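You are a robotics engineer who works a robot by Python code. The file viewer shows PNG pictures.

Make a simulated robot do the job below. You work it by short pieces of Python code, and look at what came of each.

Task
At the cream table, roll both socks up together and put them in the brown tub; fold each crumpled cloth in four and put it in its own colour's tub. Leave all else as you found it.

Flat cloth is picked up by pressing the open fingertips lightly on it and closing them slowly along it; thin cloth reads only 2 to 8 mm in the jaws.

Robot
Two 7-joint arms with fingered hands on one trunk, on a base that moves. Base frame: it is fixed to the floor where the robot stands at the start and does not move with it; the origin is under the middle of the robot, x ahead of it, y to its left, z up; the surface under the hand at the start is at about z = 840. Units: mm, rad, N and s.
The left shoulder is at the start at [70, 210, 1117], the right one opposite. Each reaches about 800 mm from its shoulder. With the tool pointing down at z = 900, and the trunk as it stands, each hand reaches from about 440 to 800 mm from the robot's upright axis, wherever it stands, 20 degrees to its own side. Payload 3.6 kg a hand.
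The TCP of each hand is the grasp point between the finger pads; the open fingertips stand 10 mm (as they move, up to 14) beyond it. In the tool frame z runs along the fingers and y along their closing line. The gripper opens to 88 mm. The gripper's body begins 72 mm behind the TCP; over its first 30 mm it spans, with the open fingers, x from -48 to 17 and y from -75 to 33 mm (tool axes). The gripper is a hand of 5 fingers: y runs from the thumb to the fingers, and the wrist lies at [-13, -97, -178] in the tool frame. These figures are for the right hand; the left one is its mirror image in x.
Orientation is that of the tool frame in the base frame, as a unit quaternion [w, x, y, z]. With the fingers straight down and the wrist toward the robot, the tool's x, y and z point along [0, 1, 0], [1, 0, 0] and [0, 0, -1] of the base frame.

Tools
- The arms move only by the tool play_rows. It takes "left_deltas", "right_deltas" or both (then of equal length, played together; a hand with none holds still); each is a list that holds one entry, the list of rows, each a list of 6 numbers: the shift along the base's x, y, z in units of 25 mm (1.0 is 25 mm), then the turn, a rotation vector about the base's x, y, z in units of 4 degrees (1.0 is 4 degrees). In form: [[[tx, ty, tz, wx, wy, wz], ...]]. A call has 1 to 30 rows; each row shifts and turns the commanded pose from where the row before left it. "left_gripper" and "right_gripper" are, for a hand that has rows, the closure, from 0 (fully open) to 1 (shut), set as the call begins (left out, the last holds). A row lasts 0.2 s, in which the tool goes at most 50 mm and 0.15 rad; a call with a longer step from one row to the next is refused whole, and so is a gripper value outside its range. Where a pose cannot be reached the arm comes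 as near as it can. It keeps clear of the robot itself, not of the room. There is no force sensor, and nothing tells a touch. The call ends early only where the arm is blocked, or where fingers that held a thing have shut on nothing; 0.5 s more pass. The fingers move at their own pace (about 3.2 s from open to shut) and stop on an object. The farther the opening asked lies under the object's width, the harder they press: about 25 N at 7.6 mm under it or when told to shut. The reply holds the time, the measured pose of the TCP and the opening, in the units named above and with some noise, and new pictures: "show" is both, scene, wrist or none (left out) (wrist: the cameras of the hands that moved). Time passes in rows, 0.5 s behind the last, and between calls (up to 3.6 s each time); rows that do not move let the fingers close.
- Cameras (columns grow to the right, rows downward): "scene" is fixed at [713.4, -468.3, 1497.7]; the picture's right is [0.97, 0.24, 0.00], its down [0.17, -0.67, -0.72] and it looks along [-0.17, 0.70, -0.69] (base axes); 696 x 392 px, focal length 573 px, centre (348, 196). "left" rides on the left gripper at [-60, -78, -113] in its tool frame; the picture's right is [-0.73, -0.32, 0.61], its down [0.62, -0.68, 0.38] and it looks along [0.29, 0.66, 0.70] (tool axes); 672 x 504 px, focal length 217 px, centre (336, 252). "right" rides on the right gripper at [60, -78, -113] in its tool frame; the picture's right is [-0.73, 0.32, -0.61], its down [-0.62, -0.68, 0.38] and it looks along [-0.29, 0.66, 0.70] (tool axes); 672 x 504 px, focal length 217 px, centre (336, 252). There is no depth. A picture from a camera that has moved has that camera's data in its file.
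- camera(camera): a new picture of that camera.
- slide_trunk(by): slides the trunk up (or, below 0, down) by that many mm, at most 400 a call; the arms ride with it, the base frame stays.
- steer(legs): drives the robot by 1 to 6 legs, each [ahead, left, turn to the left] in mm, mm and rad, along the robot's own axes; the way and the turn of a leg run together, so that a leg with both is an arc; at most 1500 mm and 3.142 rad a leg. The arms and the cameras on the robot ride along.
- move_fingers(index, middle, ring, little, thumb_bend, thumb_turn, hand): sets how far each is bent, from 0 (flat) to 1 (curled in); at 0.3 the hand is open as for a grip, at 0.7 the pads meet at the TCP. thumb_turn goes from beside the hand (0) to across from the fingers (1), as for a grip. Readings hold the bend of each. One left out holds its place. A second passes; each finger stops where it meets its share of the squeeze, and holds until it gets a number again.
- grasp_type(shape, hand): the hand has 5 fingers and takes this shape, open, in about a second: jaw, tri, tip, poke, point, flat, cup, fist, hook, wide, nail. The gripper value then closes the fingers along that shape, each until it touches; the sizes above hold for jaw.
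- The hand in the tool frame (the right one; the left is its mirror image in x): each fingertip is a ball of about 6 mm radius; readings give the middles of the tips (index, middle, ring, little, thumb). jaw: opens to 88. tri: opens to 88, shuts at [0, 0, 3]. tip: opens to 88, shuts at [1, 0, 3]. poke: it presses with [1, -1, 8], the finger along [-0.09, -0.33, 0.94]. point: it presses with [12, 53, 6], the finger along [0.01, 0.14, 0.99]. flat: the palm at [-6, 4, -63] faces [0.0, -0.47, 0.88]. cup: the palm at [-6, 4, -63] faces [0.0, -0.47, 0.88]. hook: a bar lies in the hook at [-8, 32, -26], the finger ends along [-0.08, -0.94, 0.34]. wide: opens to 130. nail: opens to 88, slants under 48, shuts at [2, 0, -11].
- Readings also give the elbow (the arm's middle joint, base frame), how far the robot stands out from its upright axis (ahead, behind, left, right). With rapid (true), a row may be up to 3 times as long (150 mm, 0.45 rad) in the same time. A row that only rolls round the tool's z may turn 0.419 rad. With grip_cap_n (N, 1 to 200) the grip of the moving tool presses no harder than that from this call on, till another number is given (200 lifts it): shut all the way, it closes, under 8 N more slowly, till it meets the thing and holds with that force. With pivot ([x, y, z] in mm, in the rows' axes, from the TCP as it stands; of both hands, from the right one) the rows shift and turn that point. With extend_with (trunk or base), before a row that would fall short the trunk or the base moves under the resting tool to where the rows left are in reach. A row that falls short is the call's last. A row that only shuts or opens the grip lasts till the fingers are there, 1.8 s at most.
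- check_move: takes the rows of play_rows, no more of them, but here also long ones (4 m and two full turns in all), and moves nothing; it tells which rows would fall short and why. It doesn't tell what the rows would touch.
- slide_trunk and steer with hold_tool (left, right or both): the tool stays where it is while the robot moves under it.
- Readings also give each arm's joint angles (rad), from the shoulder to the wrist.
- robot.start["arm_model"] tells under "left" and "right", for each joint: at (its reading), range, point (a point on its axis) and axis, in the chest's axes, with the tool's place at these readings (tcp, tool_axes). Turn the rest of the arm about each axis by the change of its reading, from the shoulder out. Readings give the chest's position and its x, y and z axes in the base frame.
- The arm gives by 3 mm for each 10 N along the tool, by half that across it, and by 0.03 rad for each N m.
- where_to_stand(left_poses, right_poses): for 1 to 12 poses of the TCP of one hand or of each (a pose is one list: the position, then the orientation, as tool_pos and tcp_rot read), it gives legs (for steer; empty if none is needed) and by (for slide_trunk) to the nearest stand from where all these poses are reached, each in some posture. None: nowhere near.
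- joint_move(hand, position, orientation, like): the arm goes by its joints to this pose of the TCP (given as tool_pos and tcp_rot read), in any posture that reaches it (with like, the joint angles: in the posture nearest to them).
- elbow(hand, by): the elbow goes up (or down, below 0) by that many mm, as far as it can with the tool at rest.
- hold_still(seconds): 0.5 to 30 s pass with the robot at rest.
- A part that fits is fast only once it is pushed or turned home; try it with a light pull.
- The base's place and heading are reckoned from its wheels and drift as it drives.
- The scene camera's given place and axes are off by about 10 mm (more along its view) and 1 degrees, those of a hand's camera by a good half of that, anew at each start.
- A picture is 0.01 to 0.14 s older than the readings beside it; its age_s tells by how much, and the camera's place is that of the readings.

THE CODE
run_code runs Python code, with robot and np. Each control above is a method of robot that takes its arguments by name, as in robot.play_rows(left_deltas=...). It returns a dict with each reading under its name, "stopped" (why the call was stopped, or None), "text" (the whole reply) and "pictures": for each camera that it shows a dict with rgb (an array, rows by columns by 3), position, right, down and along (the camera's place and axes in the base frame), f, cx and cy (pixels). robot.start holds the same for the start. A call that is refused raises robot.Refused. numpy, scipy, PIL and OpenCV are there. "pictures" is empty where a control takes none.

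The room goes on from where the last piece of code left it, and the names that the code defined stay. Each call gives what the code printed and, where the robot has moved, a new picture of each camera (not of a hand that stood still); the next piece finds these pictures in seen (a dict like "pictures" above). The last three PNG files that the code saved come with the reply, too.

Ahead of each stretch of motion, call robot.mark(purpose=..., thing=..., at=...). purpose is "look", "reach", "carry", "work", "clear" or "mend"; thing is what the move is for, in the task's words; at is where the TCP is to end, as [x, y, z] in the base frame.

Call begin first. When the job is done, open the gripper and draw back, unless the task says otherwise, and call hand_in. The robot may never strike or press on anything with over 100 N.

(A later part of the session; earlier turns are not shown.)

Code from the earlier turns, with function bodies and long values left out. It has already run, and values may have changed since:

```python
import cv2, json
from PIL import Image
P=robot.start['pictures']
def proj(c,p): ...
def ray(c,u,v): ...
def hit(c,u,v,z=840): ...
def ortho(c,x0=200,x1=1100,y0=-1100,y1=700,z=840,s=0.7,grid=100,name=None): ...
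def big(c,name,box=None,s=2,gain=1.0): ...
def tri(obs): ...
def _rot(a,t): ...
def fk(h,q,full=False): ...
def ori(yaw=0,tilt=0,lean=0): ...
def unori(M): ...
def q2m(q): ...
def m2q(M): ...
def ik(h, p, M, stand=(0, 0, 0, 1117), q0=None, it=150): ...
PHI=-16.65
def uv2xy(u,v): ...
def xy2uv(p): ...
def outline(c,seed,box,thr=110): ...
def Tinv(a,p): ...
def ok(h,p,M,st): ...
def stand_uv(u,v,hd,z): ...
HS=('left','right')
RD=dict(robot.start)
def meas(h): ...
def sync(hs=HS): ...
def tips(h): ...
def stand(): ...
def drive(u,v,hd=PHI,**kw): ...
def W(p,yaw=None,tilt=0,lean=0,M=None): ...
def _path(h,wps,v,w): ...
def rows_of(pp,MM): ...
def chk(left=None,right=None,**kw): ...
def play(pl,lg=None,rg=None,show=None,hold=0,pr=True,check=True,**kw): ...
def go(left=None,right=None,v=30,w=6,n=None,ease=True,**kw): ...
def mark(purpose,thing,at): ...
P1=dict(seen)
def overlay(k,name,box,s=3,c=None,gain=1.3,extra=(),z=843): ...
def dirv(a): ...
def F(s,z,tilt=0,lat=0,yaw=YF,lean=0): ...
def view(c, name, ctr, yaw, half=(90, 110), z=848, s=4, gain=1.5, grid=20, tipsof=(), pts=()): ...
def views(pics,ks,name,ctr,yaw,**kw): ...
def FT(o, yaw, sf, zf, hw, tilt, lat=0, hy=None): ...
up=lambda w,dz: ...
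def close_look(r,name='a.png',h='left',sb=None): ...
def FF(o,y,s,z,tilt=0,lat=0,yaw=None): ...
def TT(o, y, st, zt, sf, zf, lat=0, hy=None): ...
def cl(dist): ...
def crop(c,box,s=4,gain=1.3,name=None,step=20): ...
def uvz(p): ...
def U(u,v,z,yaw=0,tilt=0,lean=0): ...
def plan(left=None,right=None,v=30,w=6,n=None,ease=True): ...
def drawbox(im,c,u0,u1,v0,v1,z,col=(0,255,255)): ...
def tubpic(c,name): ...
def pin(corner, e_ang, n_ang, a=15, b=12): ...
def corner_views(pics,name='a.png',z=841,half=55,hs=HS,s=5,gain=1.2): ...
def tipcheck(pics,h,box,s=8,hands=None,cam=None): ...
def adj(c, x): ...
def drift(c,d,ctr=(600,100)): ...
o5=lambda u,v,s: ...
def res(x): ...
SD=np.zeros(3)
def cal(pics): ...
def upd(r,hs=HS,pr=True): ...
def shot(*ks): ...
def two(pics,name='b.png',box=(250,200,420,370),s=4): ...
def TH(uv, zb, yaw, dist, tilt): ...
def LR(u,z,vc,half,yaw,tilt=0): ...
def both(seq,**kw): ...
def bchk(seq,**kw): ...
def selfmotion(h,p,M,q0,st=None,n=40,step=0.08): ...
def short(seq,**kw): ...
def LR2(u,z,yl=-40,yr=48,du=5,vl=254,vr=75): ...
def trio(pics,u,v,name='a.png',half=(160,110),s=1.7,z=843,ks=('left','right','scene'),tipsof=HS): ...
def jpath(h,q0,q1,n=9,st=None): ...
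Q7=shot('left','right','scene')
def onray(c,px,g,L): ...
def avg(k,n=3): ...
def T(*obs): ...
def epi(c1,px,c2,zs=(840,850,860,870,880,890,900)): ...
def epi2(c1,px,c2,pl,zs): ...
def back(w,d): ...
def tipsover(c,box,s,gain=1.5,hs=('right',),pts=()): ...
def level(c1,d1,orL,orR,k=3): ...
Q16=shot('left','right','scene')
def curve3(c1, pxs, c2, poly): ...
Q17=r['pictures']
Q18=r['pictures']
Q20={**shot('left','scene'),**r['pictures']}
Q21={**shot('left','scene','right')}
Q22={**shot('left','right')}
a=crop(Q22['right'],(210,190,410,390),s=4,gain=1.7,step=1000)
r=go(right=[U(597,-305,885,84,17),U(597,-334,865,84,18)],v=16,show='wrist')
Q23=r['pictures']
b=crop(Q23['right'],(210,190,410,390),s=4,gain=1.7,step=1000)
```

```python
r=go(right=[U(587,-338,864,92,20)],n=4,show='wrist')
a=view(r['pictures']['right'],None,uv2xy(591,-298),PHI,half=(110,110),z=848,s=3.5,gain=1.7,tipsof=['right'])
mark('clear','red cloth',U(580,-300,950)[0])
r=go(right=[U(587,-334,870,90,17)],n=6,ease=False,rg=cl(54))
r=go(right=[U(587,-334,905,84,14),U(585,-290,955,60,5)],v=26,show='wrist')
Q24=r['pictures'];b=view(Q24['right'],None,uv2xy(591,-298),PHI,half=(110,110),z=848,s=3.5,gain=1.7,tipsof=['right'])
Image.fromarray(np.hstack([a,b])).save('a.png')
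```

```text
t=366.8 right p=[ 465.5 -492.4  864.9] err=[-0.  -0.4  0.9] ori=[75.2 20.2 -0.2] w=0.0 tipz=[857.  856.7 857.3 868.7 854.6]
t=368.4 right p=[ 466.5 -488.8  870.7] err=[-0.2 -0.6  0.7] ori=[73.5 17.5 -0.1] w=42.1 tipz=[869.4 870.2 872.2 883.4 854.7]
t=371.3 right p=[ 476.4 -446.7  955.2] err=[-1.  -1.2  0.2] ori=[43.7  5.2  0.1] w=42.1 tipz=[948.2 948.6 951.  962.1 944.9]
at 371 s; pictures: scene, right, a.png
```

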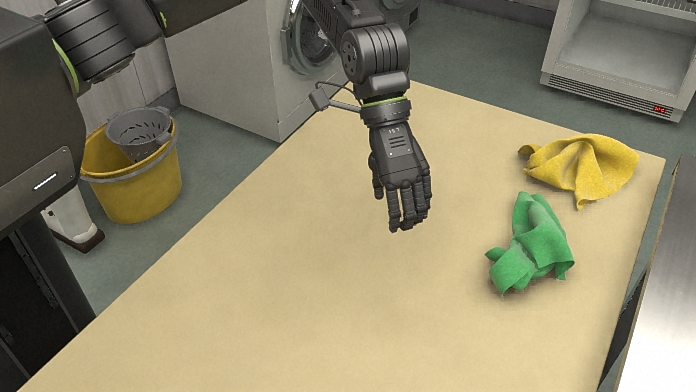

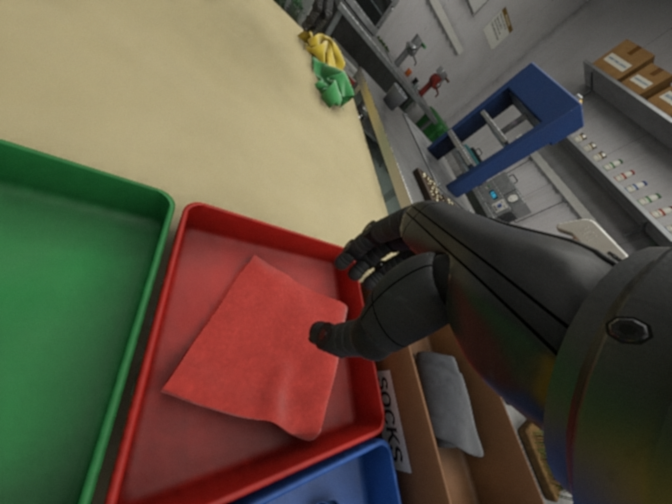

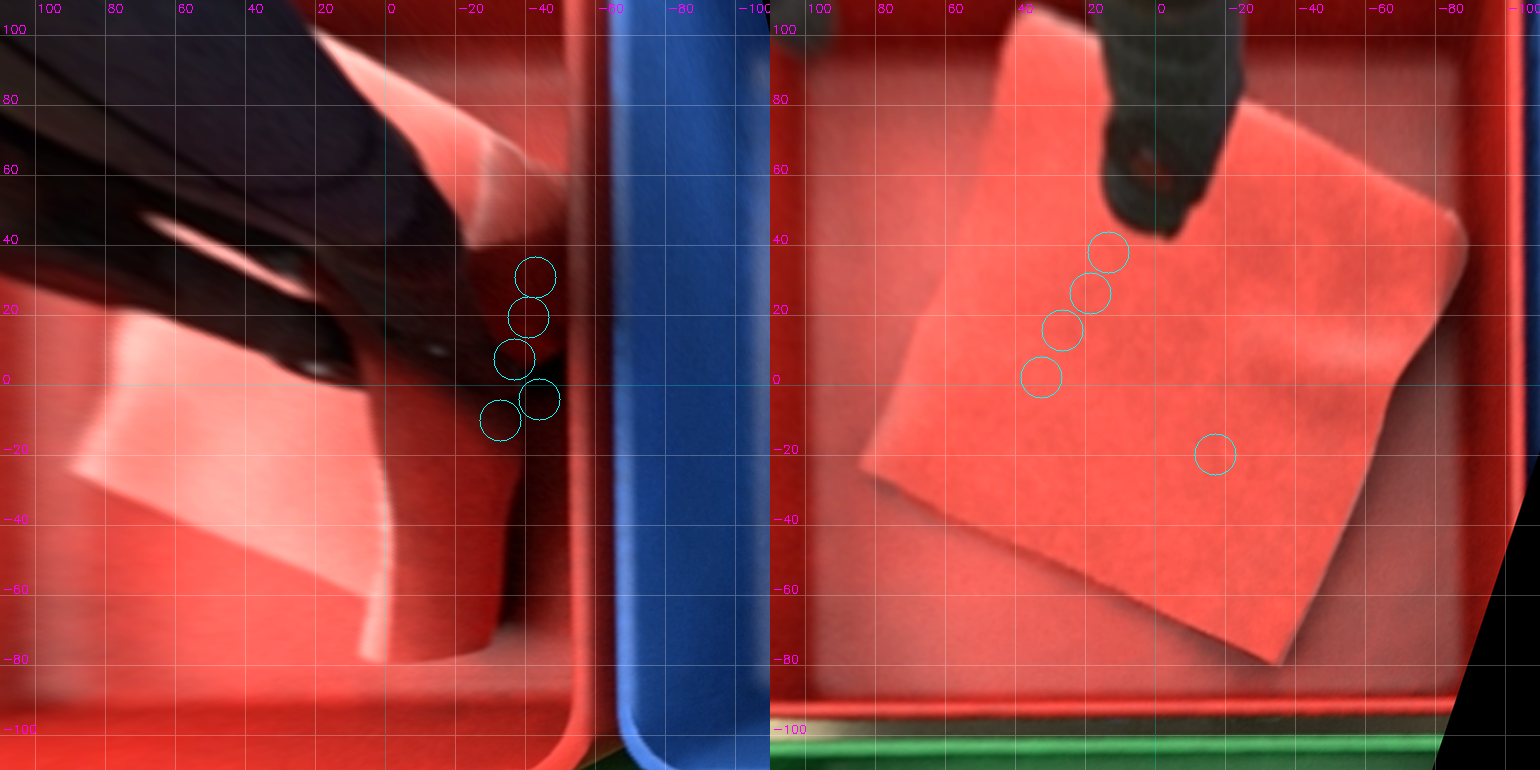

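```python
RA=avg('right',4)
im=RA['rgb'][220:470,140:390].astype(float)
g_=im[...,0]*0.5+im[...,1]*0.8+im[...,2]*0.5
lo,hi=np.percentile(g_,[12,99]);g_=np.clip((g_-lo)/(hi-lo),0,1)*255
Image.fromarray(np.hstack([crop(RA,(140,220,390,470),s=3.5,gain=1.4,step=20),cv2.resize(np.dstack([g_]*3).astype('u1'),None,fx=3.5,fy=3.5,interpolation=cv2.INTER_CUBIC)])).save('a.png')
print(uvz(RA['position']))
```

```text
[ 490. -336. 1058.]
at 371 s; pictures: a.png
```

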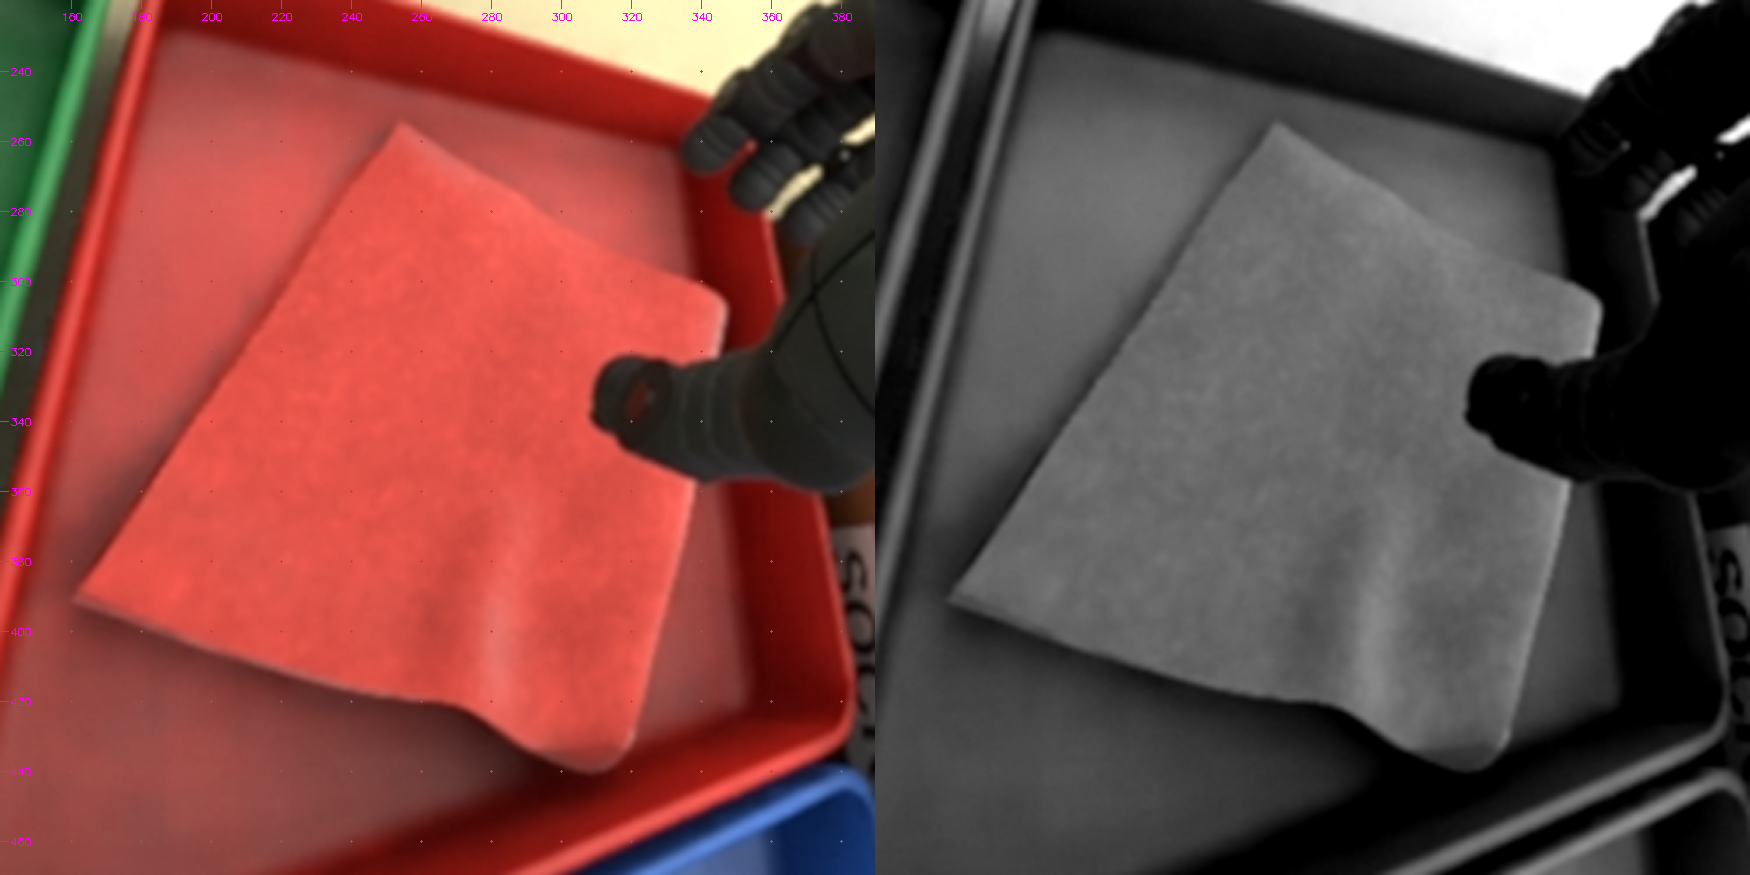

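```python
SA=avg('scene',5);LB=avg('left',3)
crop(SA,(470,175,595,305),s=8,gain=1.15,name='a.png',step=10)
crop(SA,(505,115,650,220),s=8,gain=1.1,name='b.png',step=10)
G=U(760,390,860)[0]
cands=[]
for k in ['P','P1','P2','P3','P4','P5','P6','P7','P8']+['Q']+['Q%d'%i for i in range(2,25)]:
    d=globals().get(k)
    if not d: continue
    for h,c in d.items():
        if h=='scene': continue
        px,dd=proj(c,G)
        if dd>0 and 0<px[0]<672 and 0<px[1]<504 and np.linalg.norm(G-c['position'])<480: cands.append((k,h));print(k,h,px.round(),round(float(dd)),uvz(c['position']))
```

```text
P left [348. 172.] 436 [ 391.  270. 1117.]
P1 left [369. 180.] 388 [ 436.  398. 1117.]
P2 left [199. 291.] 331 [487. 132. 987.]
P3 right [376. 230.] 447 [ 381.  314. 1103.]
P3 left [461. 143.] 286 [ 523.  510. 1104.]
P4 left [354. 145.] 387 [ 427.  565. 1074.]
P7 left [524. 118.] 278 [ 540.  595. 1134.]
Q left [231. 357.] 270 [ 503.  263. 1016.]
Q right [336. 107.] 375 [ 513.   44. 1013.]
Q2 left [190. 346.] 230 [528. 241. 965.]
Q3 right [440. 225.] 334 [572.  90. 977.]
Q3 left [277. 273.] 347 [ 458.  404. 1059.]
Q4 left [278. 274.] 348 [ 458.  404. 1059.]
Q4 right [449. 220.] 325 [571.  89. 962.]
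Q5 left [278. 273.] 347 [ 459.  404. 1059.]
Q5 right [408. 240.] 375 [ 572.   88. 1035.]
Q6 left [277. 274.] 347 [ 459.  402. 1059.]
Q7 left [232. 435.] 272 [ 502.  196. 1059.]
Q18 left [201. 387.] 292 [561.  85. 995.]
Q19 left [247. 365.] 313 [ 473.  256. 1063.]
Q20 left [247. 365.] 314 [ 473.  256. 1064.]
Q20 right [437. 163.] 406 [609. -53. 962.]
Q21 left [247. 365.] 313 [ 474.  256. 1064.]
Q22 left [247. 366.] 313 [ 474.  255. 1064.]
at 371 s; pictures: a.png, b.png
```

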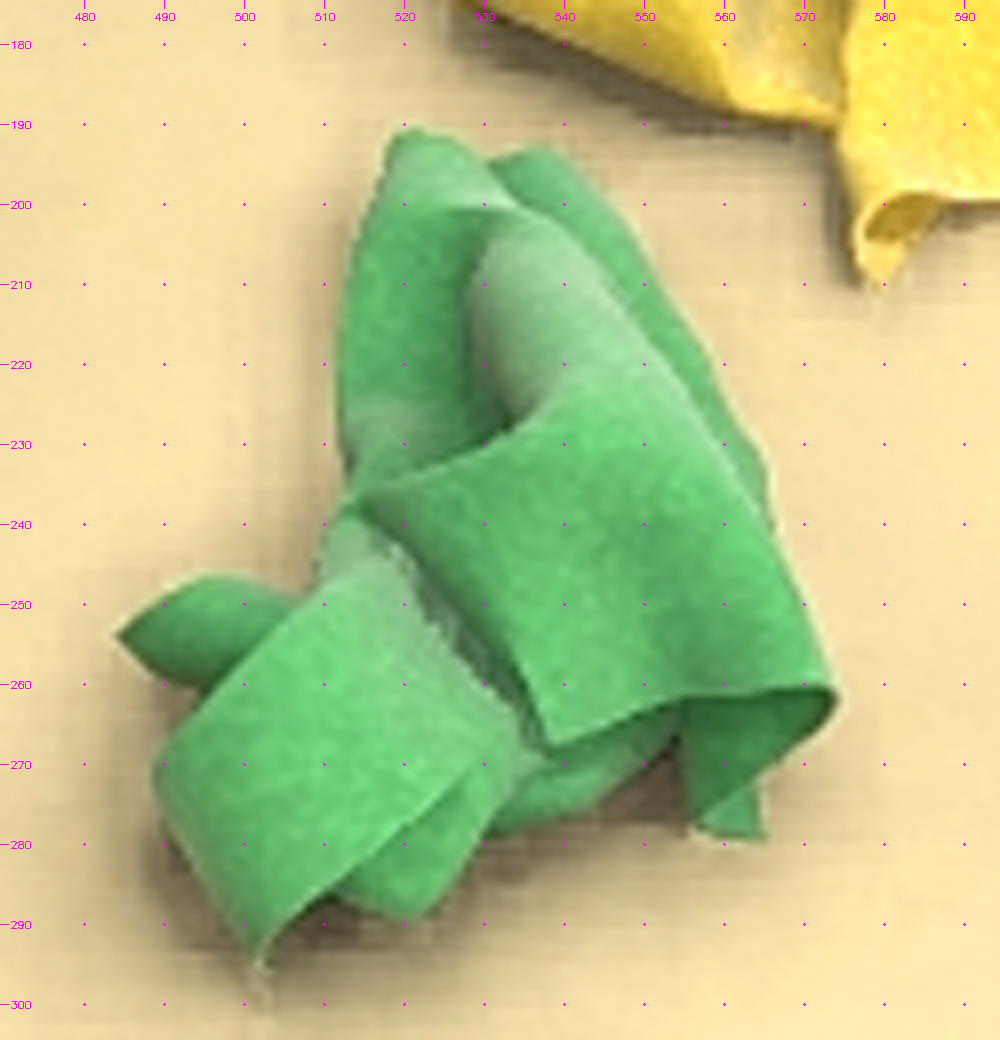

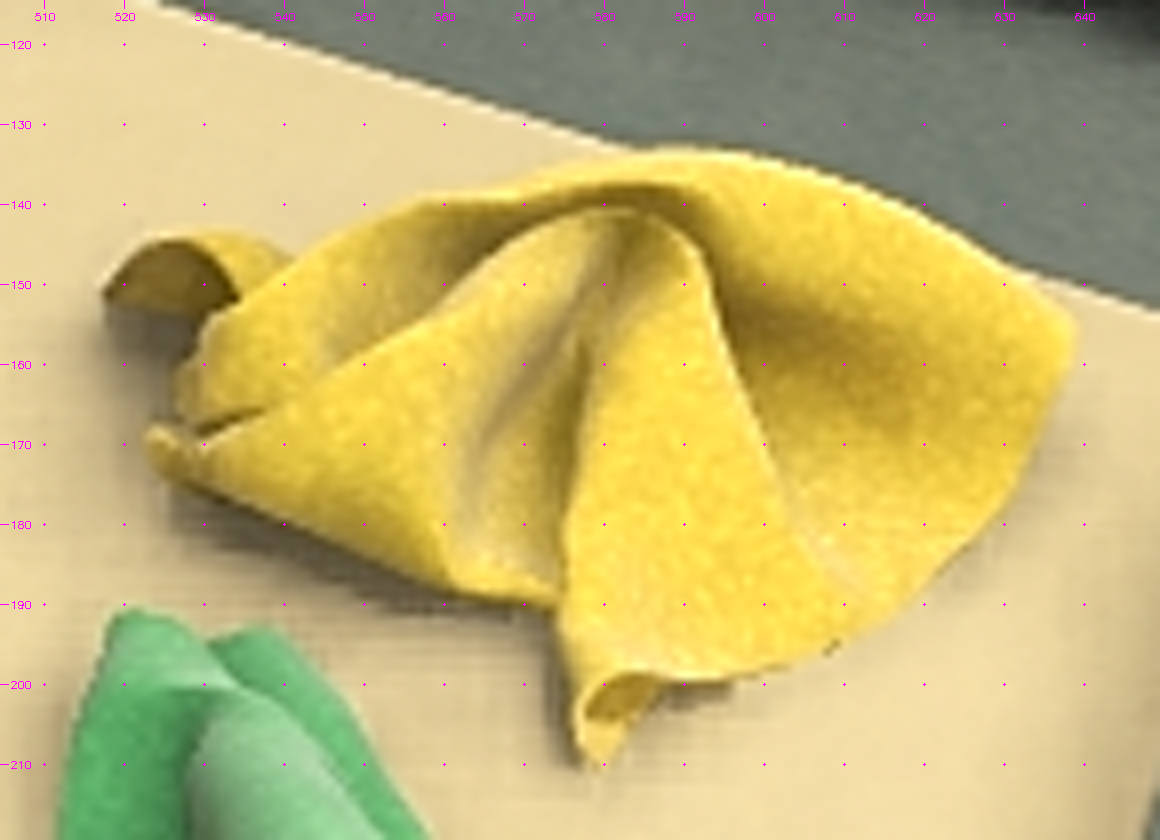

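```python
def around(c,p,rad=120,out=620,gain=None):
    px,d=proj(c,p);hw=int(rad*c['f']/d*(1+((px[0]-c['cx'])**2+(px[1]-c['cy'])**2)/c['f']**2)**.25);x,y=int(px[0]),int(px[1])
    H_,W_=c['rgb'].shape[:2];x=min(max(x,hw),W_-hw);y=min(max(y,hw),H_-hw)
    im=crop(c,(x-hw,y-hw,x+hw,y+hw),s=out/(2*hw),gain=gain or 1.5,step=20);return cv2.resize(im,(out,out))
sel=[('P1','left'),('P3','left'),('Q7','left'),('Q20','right'),('Q5','right'),('P7','left')]
ims=[around(globals()[k][h],G,110,600,1.8 if h=='left' else 1.4) for k,h in sel]
Image.fromarray(np.vstack([np.hstack(ims[:3]),np.hstack(ims[3:])])).save('a.png')
sel=[('P','left'),('P4','left'),('Q18','left'),('Q','right'),('Q16','left'),('Q17','left')]
ims=[around(globals()[k][h],G,110,600,1.8 if h=='left' else 1.4) for k,h in sel]
Image.fromarray(np.vstack([np.hstack(ims[:3]),np.hstack(ims[3:])])).save('b.png')
```

```text
at 371 s; pictures: a.png, b.png
```

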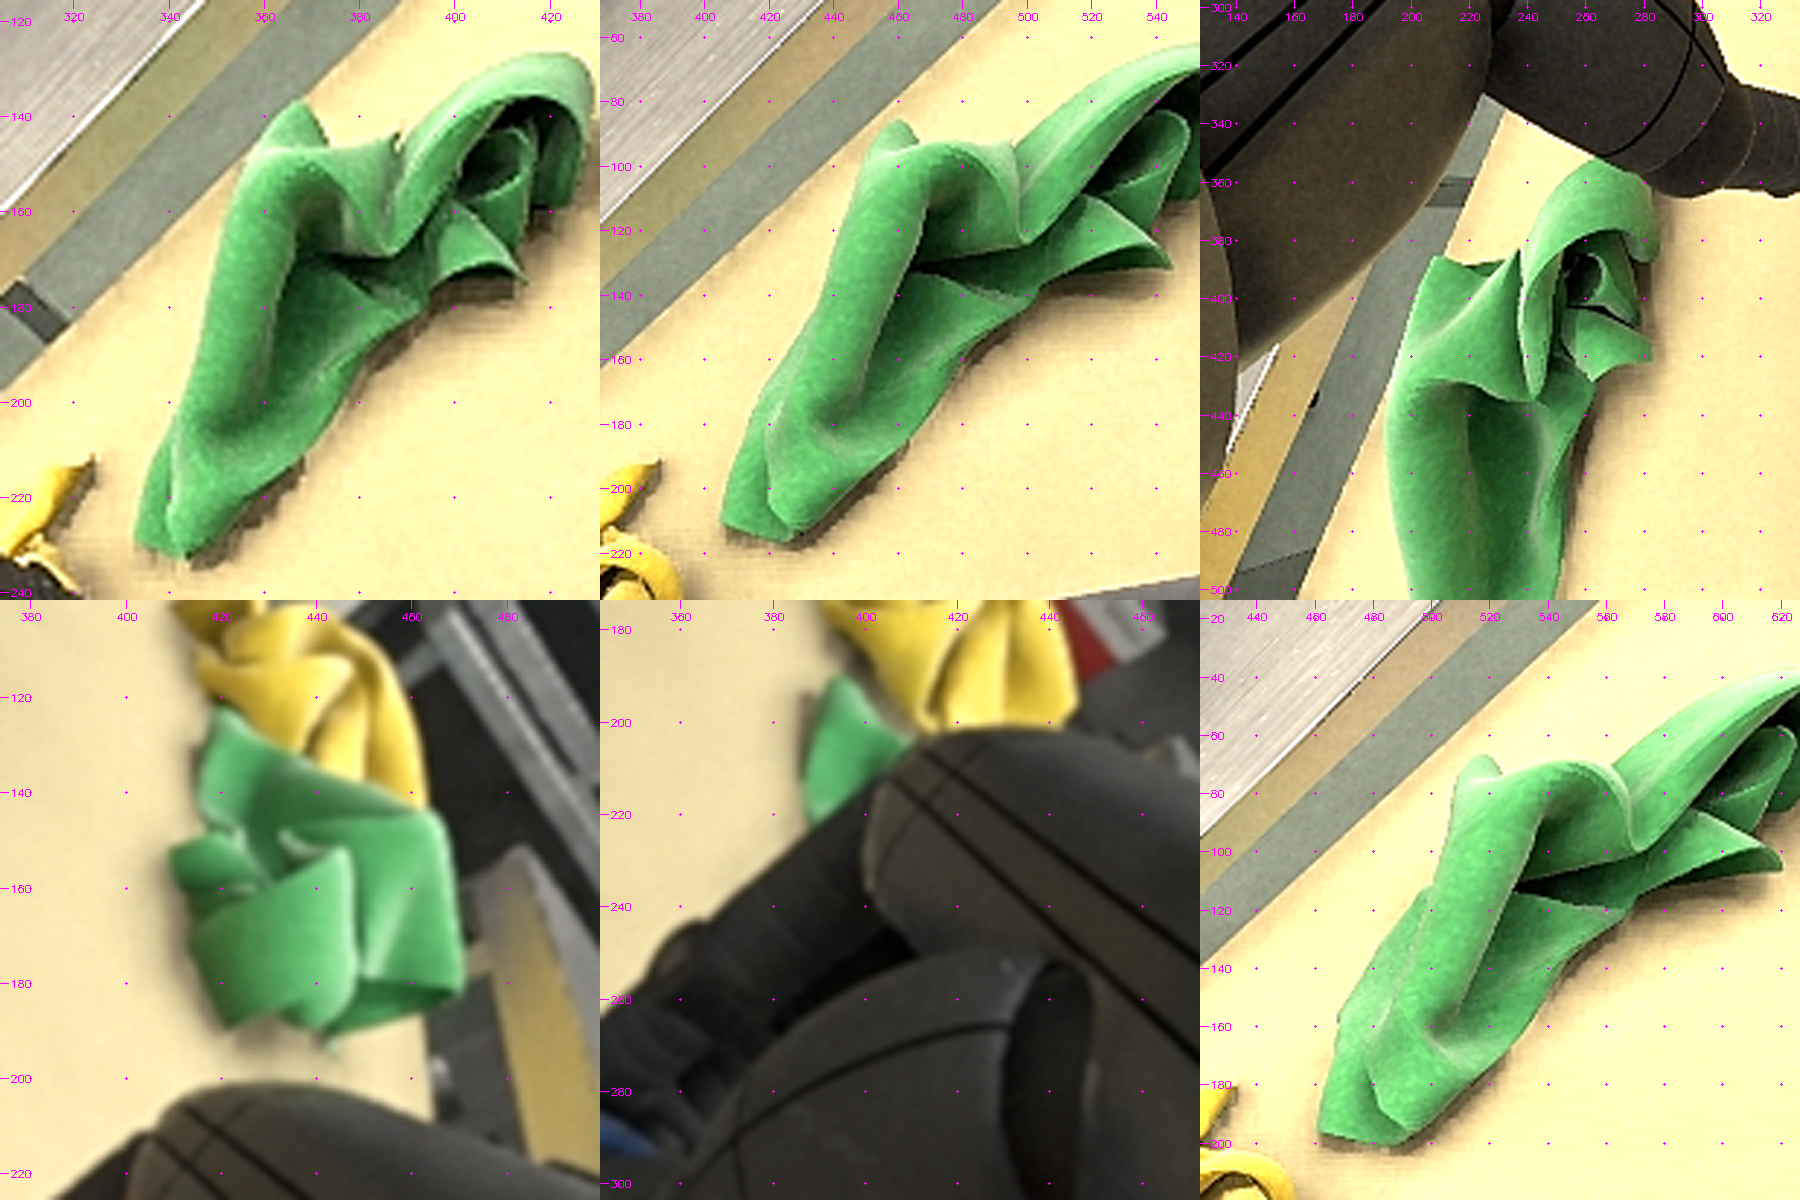

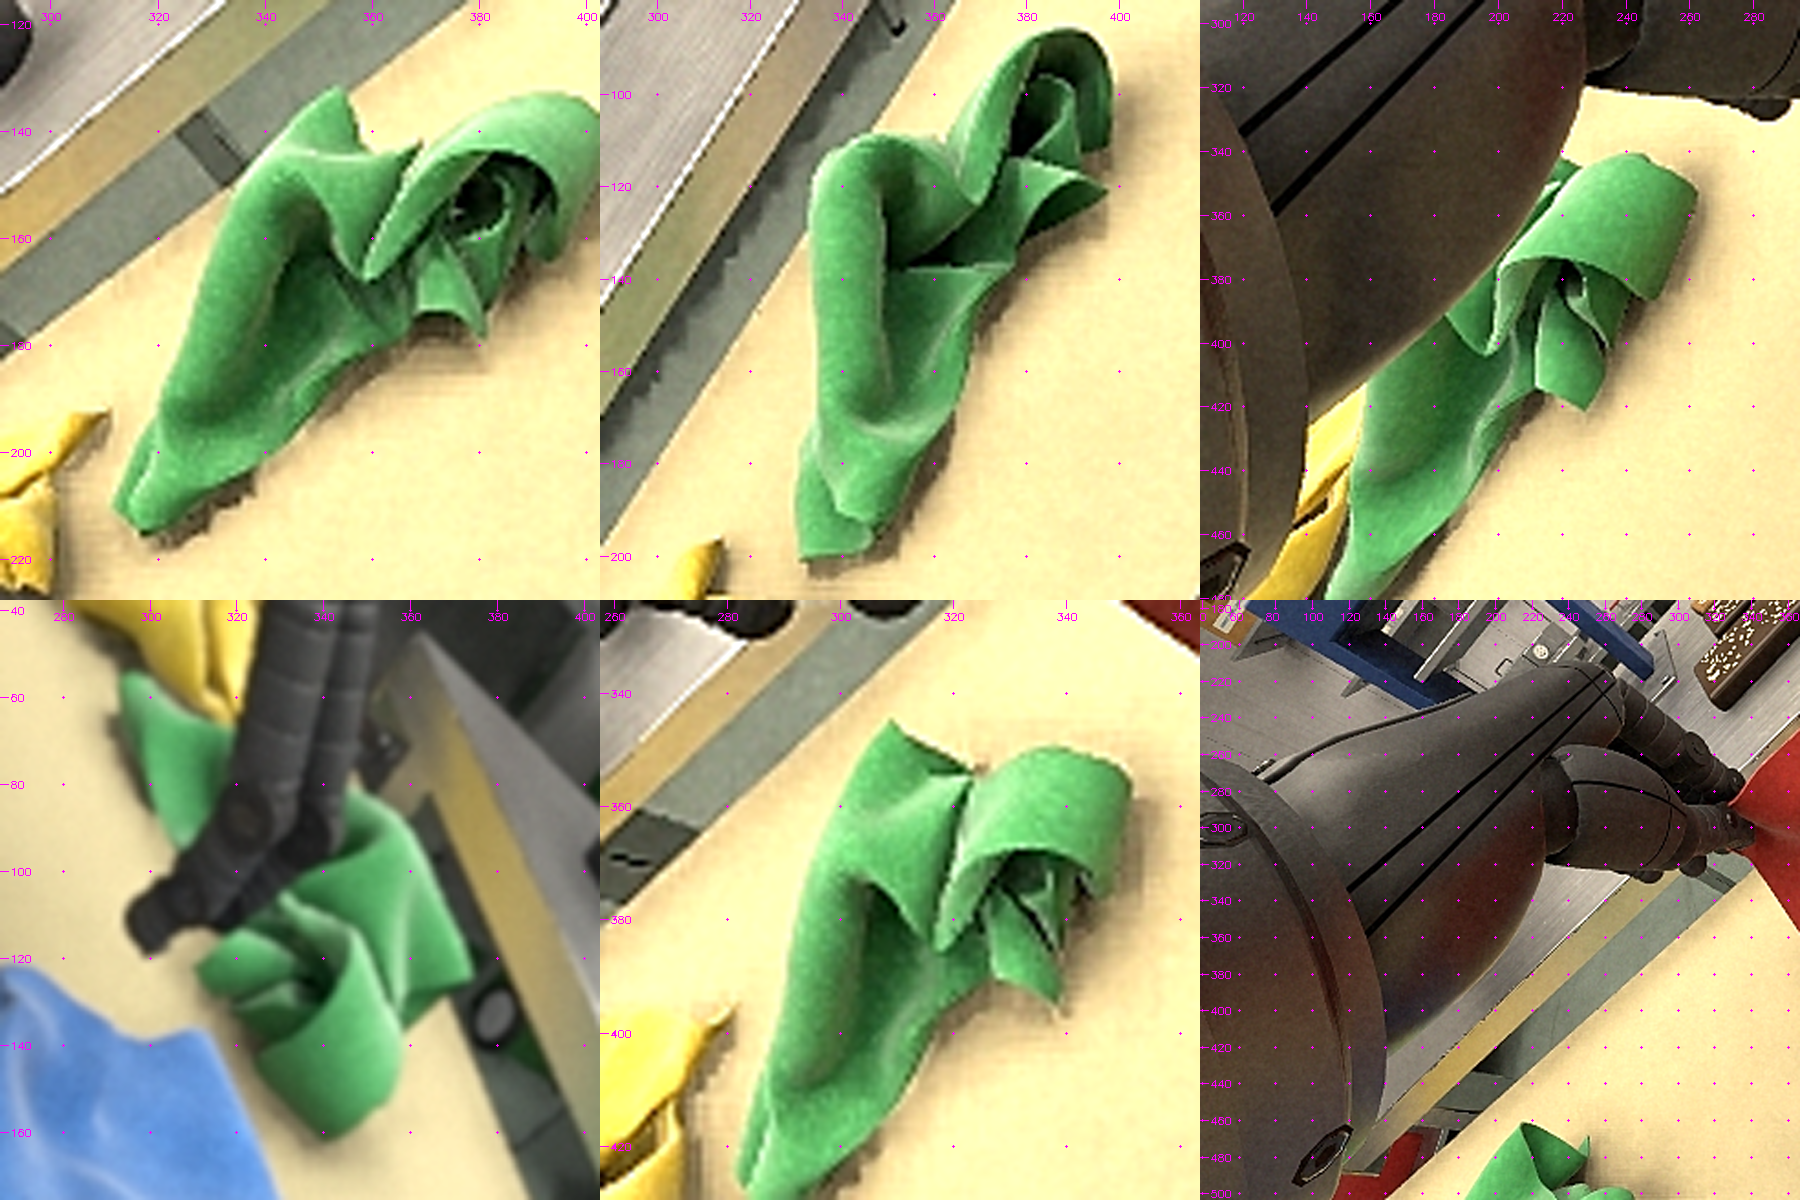

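```python
L7,L16,L17,L18,Lp,Lp1=Q7['left'],Q16['left'],Q17['left'],Q18['left'],P['left'],P1['left'];R20=Q20['right']
print('top corner');Gb=T((SA,538.5,268),(L7,236,383),(L16,323,355),(L17,250,470))
T((SA,538.5,268),(R20,450,178))
print('far fold');T((SA,574,262),(L7,208,386),(L16,309,345),(L17,215,463))
print('valley');T((SA,513,237),(L7,240,435),(L16,318,386))
print('near tip');T((SA,484,254),(L7,283,421),(L16,338,394),(L18,227,421))
print('loop tip');T((SA,502,296),(R20,421,189))
print('flat corner',uvz(hit(SA,564.5,279,841)),uvz(hit(SA,556,279,841)))
print('loop top');T((SA,513,241),(L7,243,400))
ims=[view(c,None,uv2xy(760,360),PHI,half=(110,90),z=870,s=3.5,gain=g) for c,g in ((SA,1.1),(L7,1.7))]+[view(c,None,uv2xy(760,360),PHI,half=(110,90),z=870,s=3.5,gain=g) for c,g in ((L16,1.7),(R20,1.4))]
Image.fromarray(np.vstack([np.hstack(ims[:2]),np.hstack(ims[2:])])).save('a.png')
```

```text
top corner
[788. 340. 862.] [[4.5, 3.0], [2.4, -1.0], [0.7, -2.8], [-8.4, 17.2]]
[779. 334. 873.] [[-1.3, -2.0], [0.1, 2.0]]
far fold
[817. 360. 883.] [[-2.1, -2.1], [1.6, 1.6], [-0.0, -0.8], [1.6, -5.6]]
valley
[730. 371. 869.] [[-1.1, 0.5], [1.9, 1.0], [-1.4, -1.5]]
near tip
[701. 343. 843.] [[-0.8, -0.6], [-0.5, 1.3], [-0.1, 0.0], [1.7, -2.3]]
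loop tip
[748. 288. 841.] [[-1.2, -2.3], [0.1, 2.2]]
flat corner [818. 360. 841.] [807. 354. 841.]
loop top
[736. 339. 887.] [[-2.2, 4.2], [-5.6, 4.6]]
at 371 s; pictures: a.png
```

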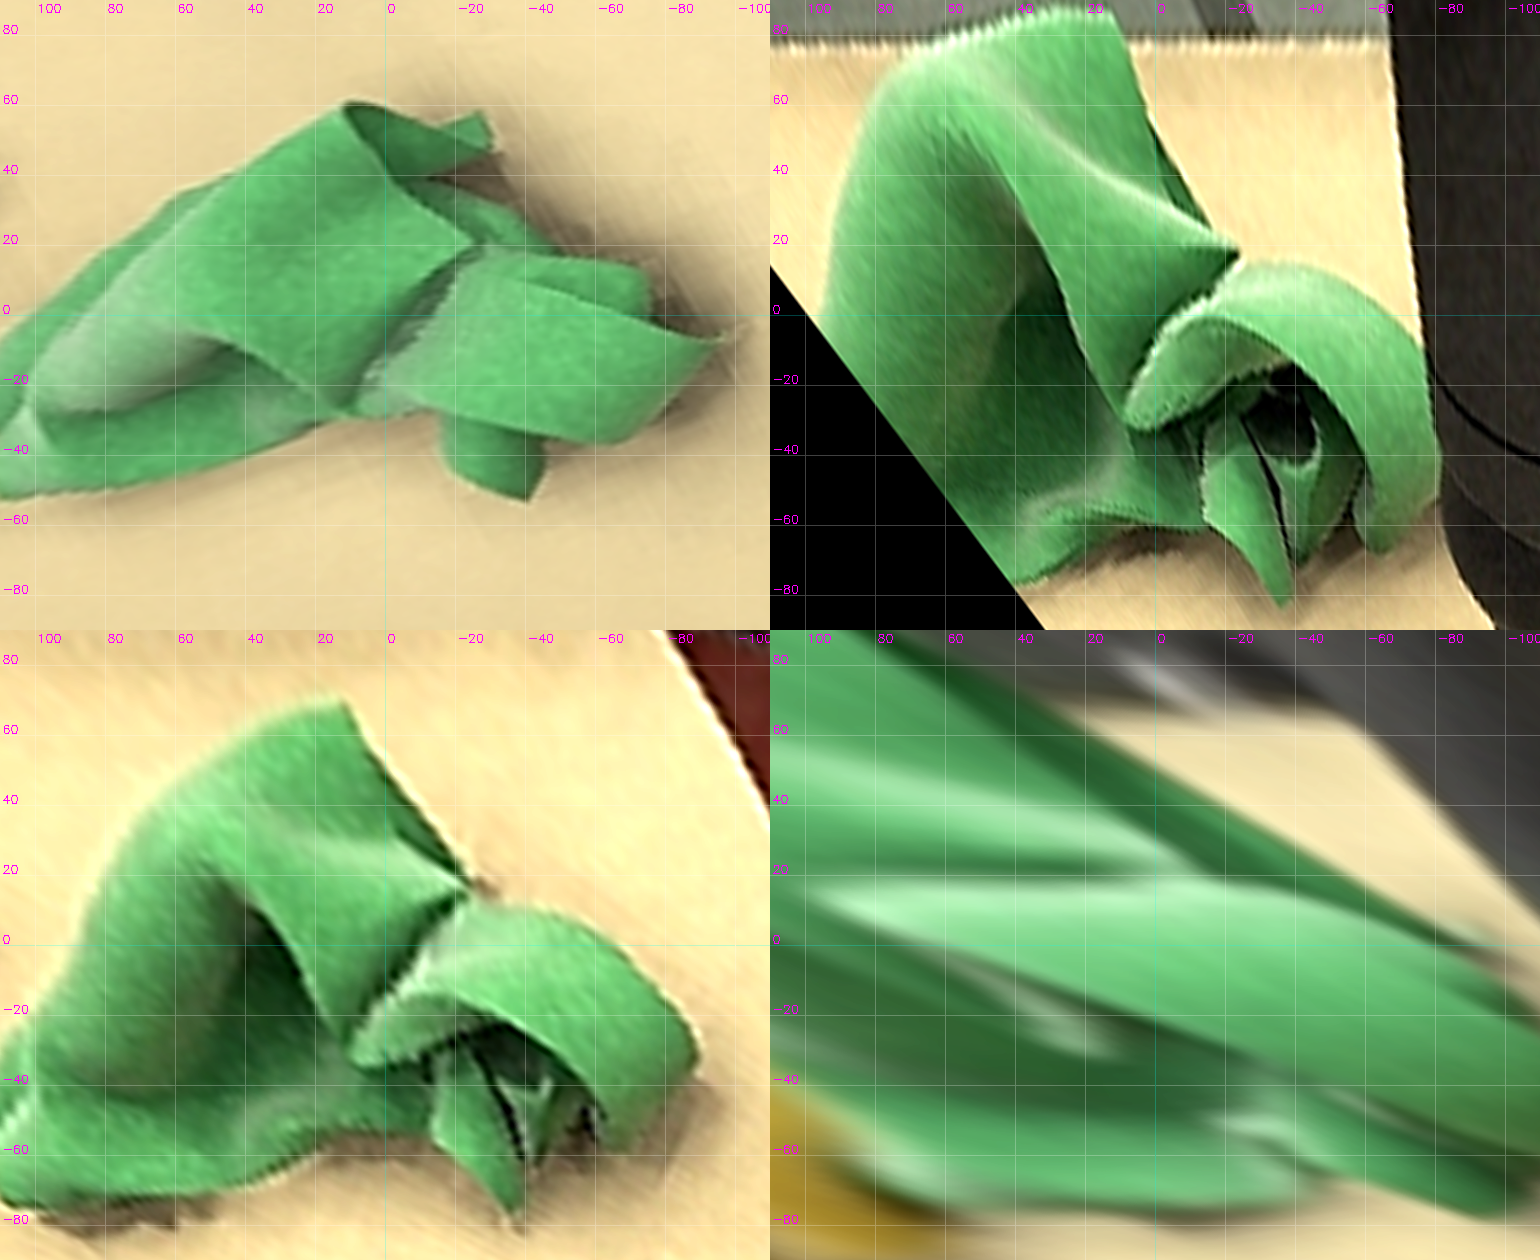

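```python
mark('reach','green cloth',U(760,340,870)[0])
r=drive(100,330)
Q25={k:avg(k) for k in ('scene','left','right')}
print([uvz(meas(h)[0]) for h in HS])
ims=[around(Q25[h],G,110,700,1.8 if h=='left' else 1.4) for h in HS]
Image.fromarray(np.hstack(ims)).save('a.png')
s=Q25['scene'];ims=[]
for h in HS:
    px=proj(s,meas(h)[0])[0].astype(int);print(h,px)
    if 50<px[0]<646 and 60<px[1]<352: ims.append(tipsover(s,(px[0]-50,px[1]-60,px[0]+50,px[1]+40),6,1.6,hs=[h]))
Image.fromarray(np.hstack(ims)).save('b.png')
```

```text
stand [ 191.9  277.7  -16.3 1117.3] [104.3 321. ]
[array([589., 611., 950.]), array([606.,  64., 955.])]
left [488  84]
right [326 320]
at 374 s; pictures: scene, right, left, a.png, b.png
```

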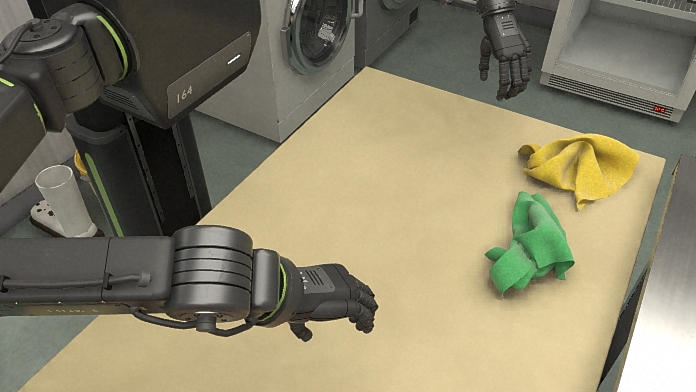

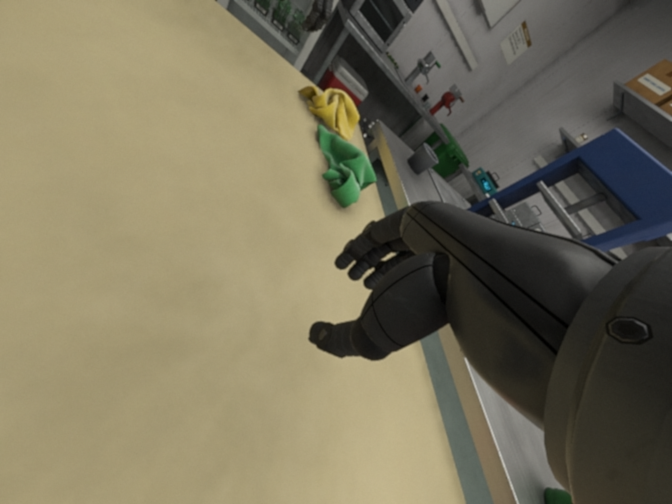

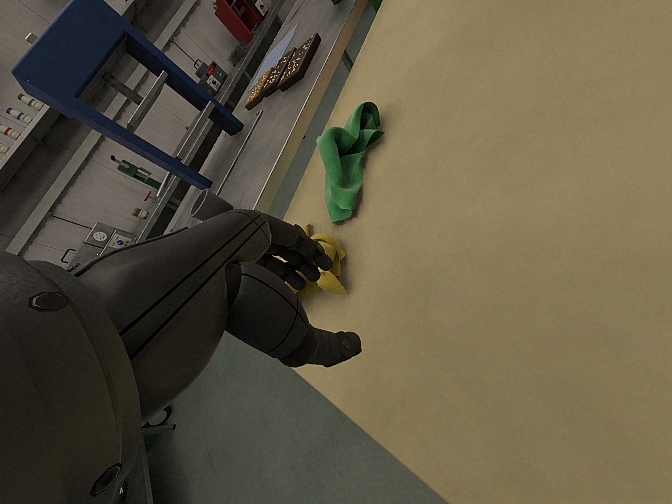

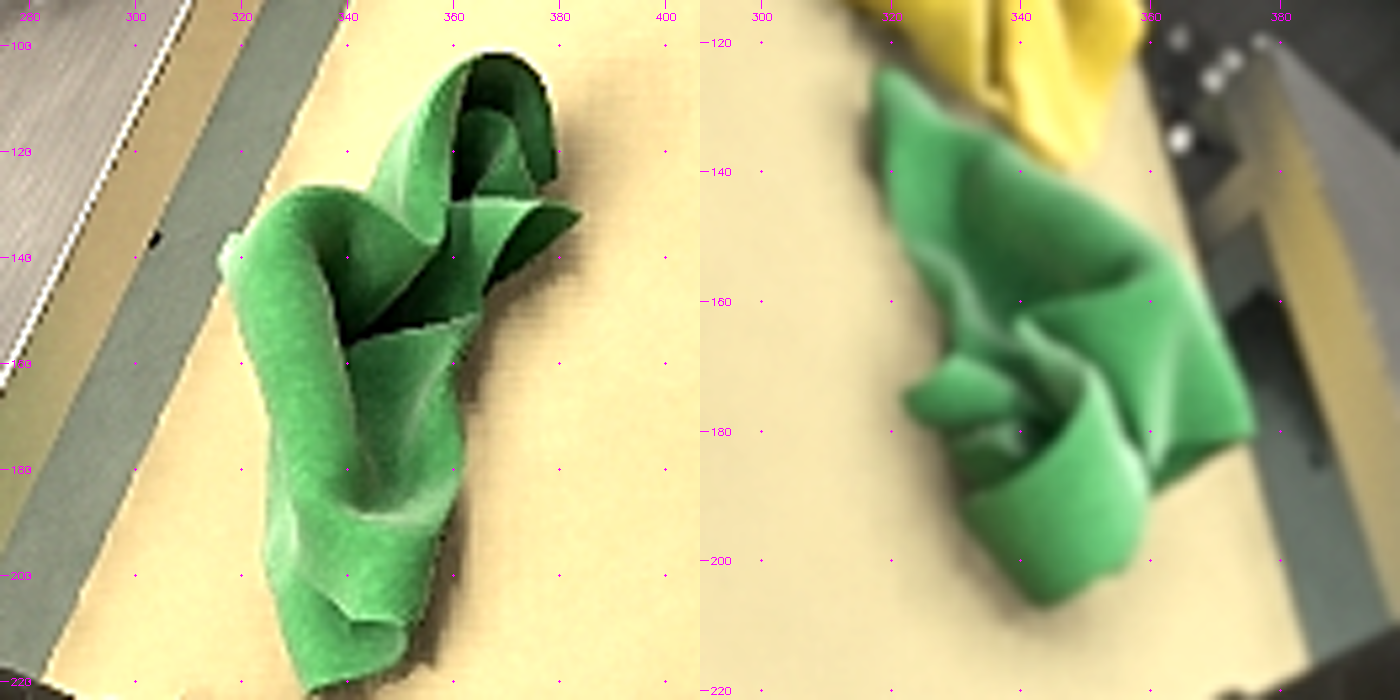

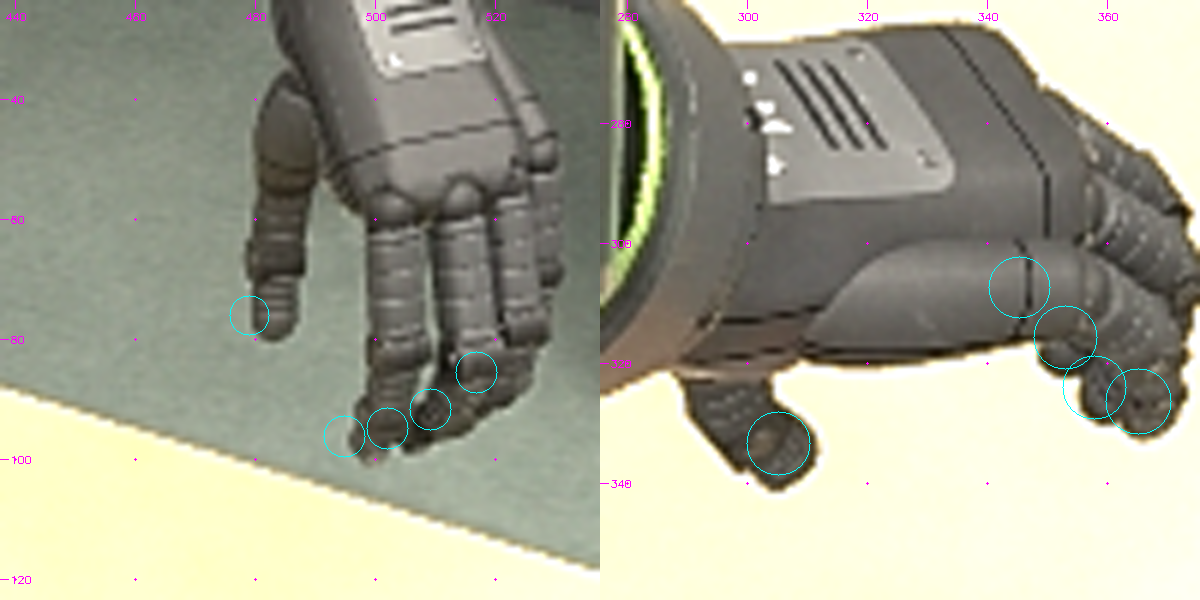

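```python
from scipy.optimize import least_squares
def refit(s,obs):
    # obs: (point, px) pairs seen in a picture calibrated with the present SD
    base=drift(s,[-SD[0],-SD[1],0]);base=drift(base,[0,0,-SD[2]])
    f=lambda d:np.r_[np.concatenate([proj(drift(base,d),p)[0]-px for p,px in obs]),d[2]*0.5]
    o=least_squares(f,SD.copy());SD[:]=o.x;print('SD',SD.round(2),o.fun.round(1));return drift(base,SD)
tl,tr=tips('left'),tips('right')
SA2=refit(Q25['scene'],[(tl[4],(483,76.5)),(tl[0],(498.5,97)),(tr[4],(305,335)),(tr[3],(366,327.5))])
Ga=T((SA2,484,254),(Q25['left'],384,132),(Q25['right'],322,175.5))
L=[U(620,500,935,-60,0,5),U(668,372,905,-80,0,10)];Rr=[U(640,110,950,45,3,15),U(690,190,940,35,0,30)]
print(short(list(zip(L,Rr))))
r=go(left=L,right=Rr,lg=cl(56),rg=cl(44),show='wrist')
Q26={k:avg(k) for k in HS}
ims=[around(Q26[h],U(745,345,860)[0],95,800,1.8 if h=='left' else 1.4) for h in HS]
Image.fromarray(np.hstack(ims)).save('a.png')
```

```text
SD [0.44 5.81 0.57] [-0.4  0.7 -0.1  0.6  0.6 -0.7 -0.3  0.3  0.3]
[700. 340. 849.] [[0.5, 0.3], [-0.1, -0.3], [-0.4, -0.2]]
(11, ['every row is in reach'])
t=377.4 left p=[746.7 166.  905.4] err=[0.1 1.  0.4] ori=[-96.6   0.   10. ] w=43.4 tipz=[895.3 897.7 903.7 915.1 897.3]
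t=377.4 right p=[715.6 -16.6 939.7] err=[ 0.1 -0.9 -0.3] ori=[18.3  0.  30. ] w=31.0 tipz=[934.  925.7 922.5 924.9 931.4]
at 377 s; pictures: scene, right, left, a.png
```

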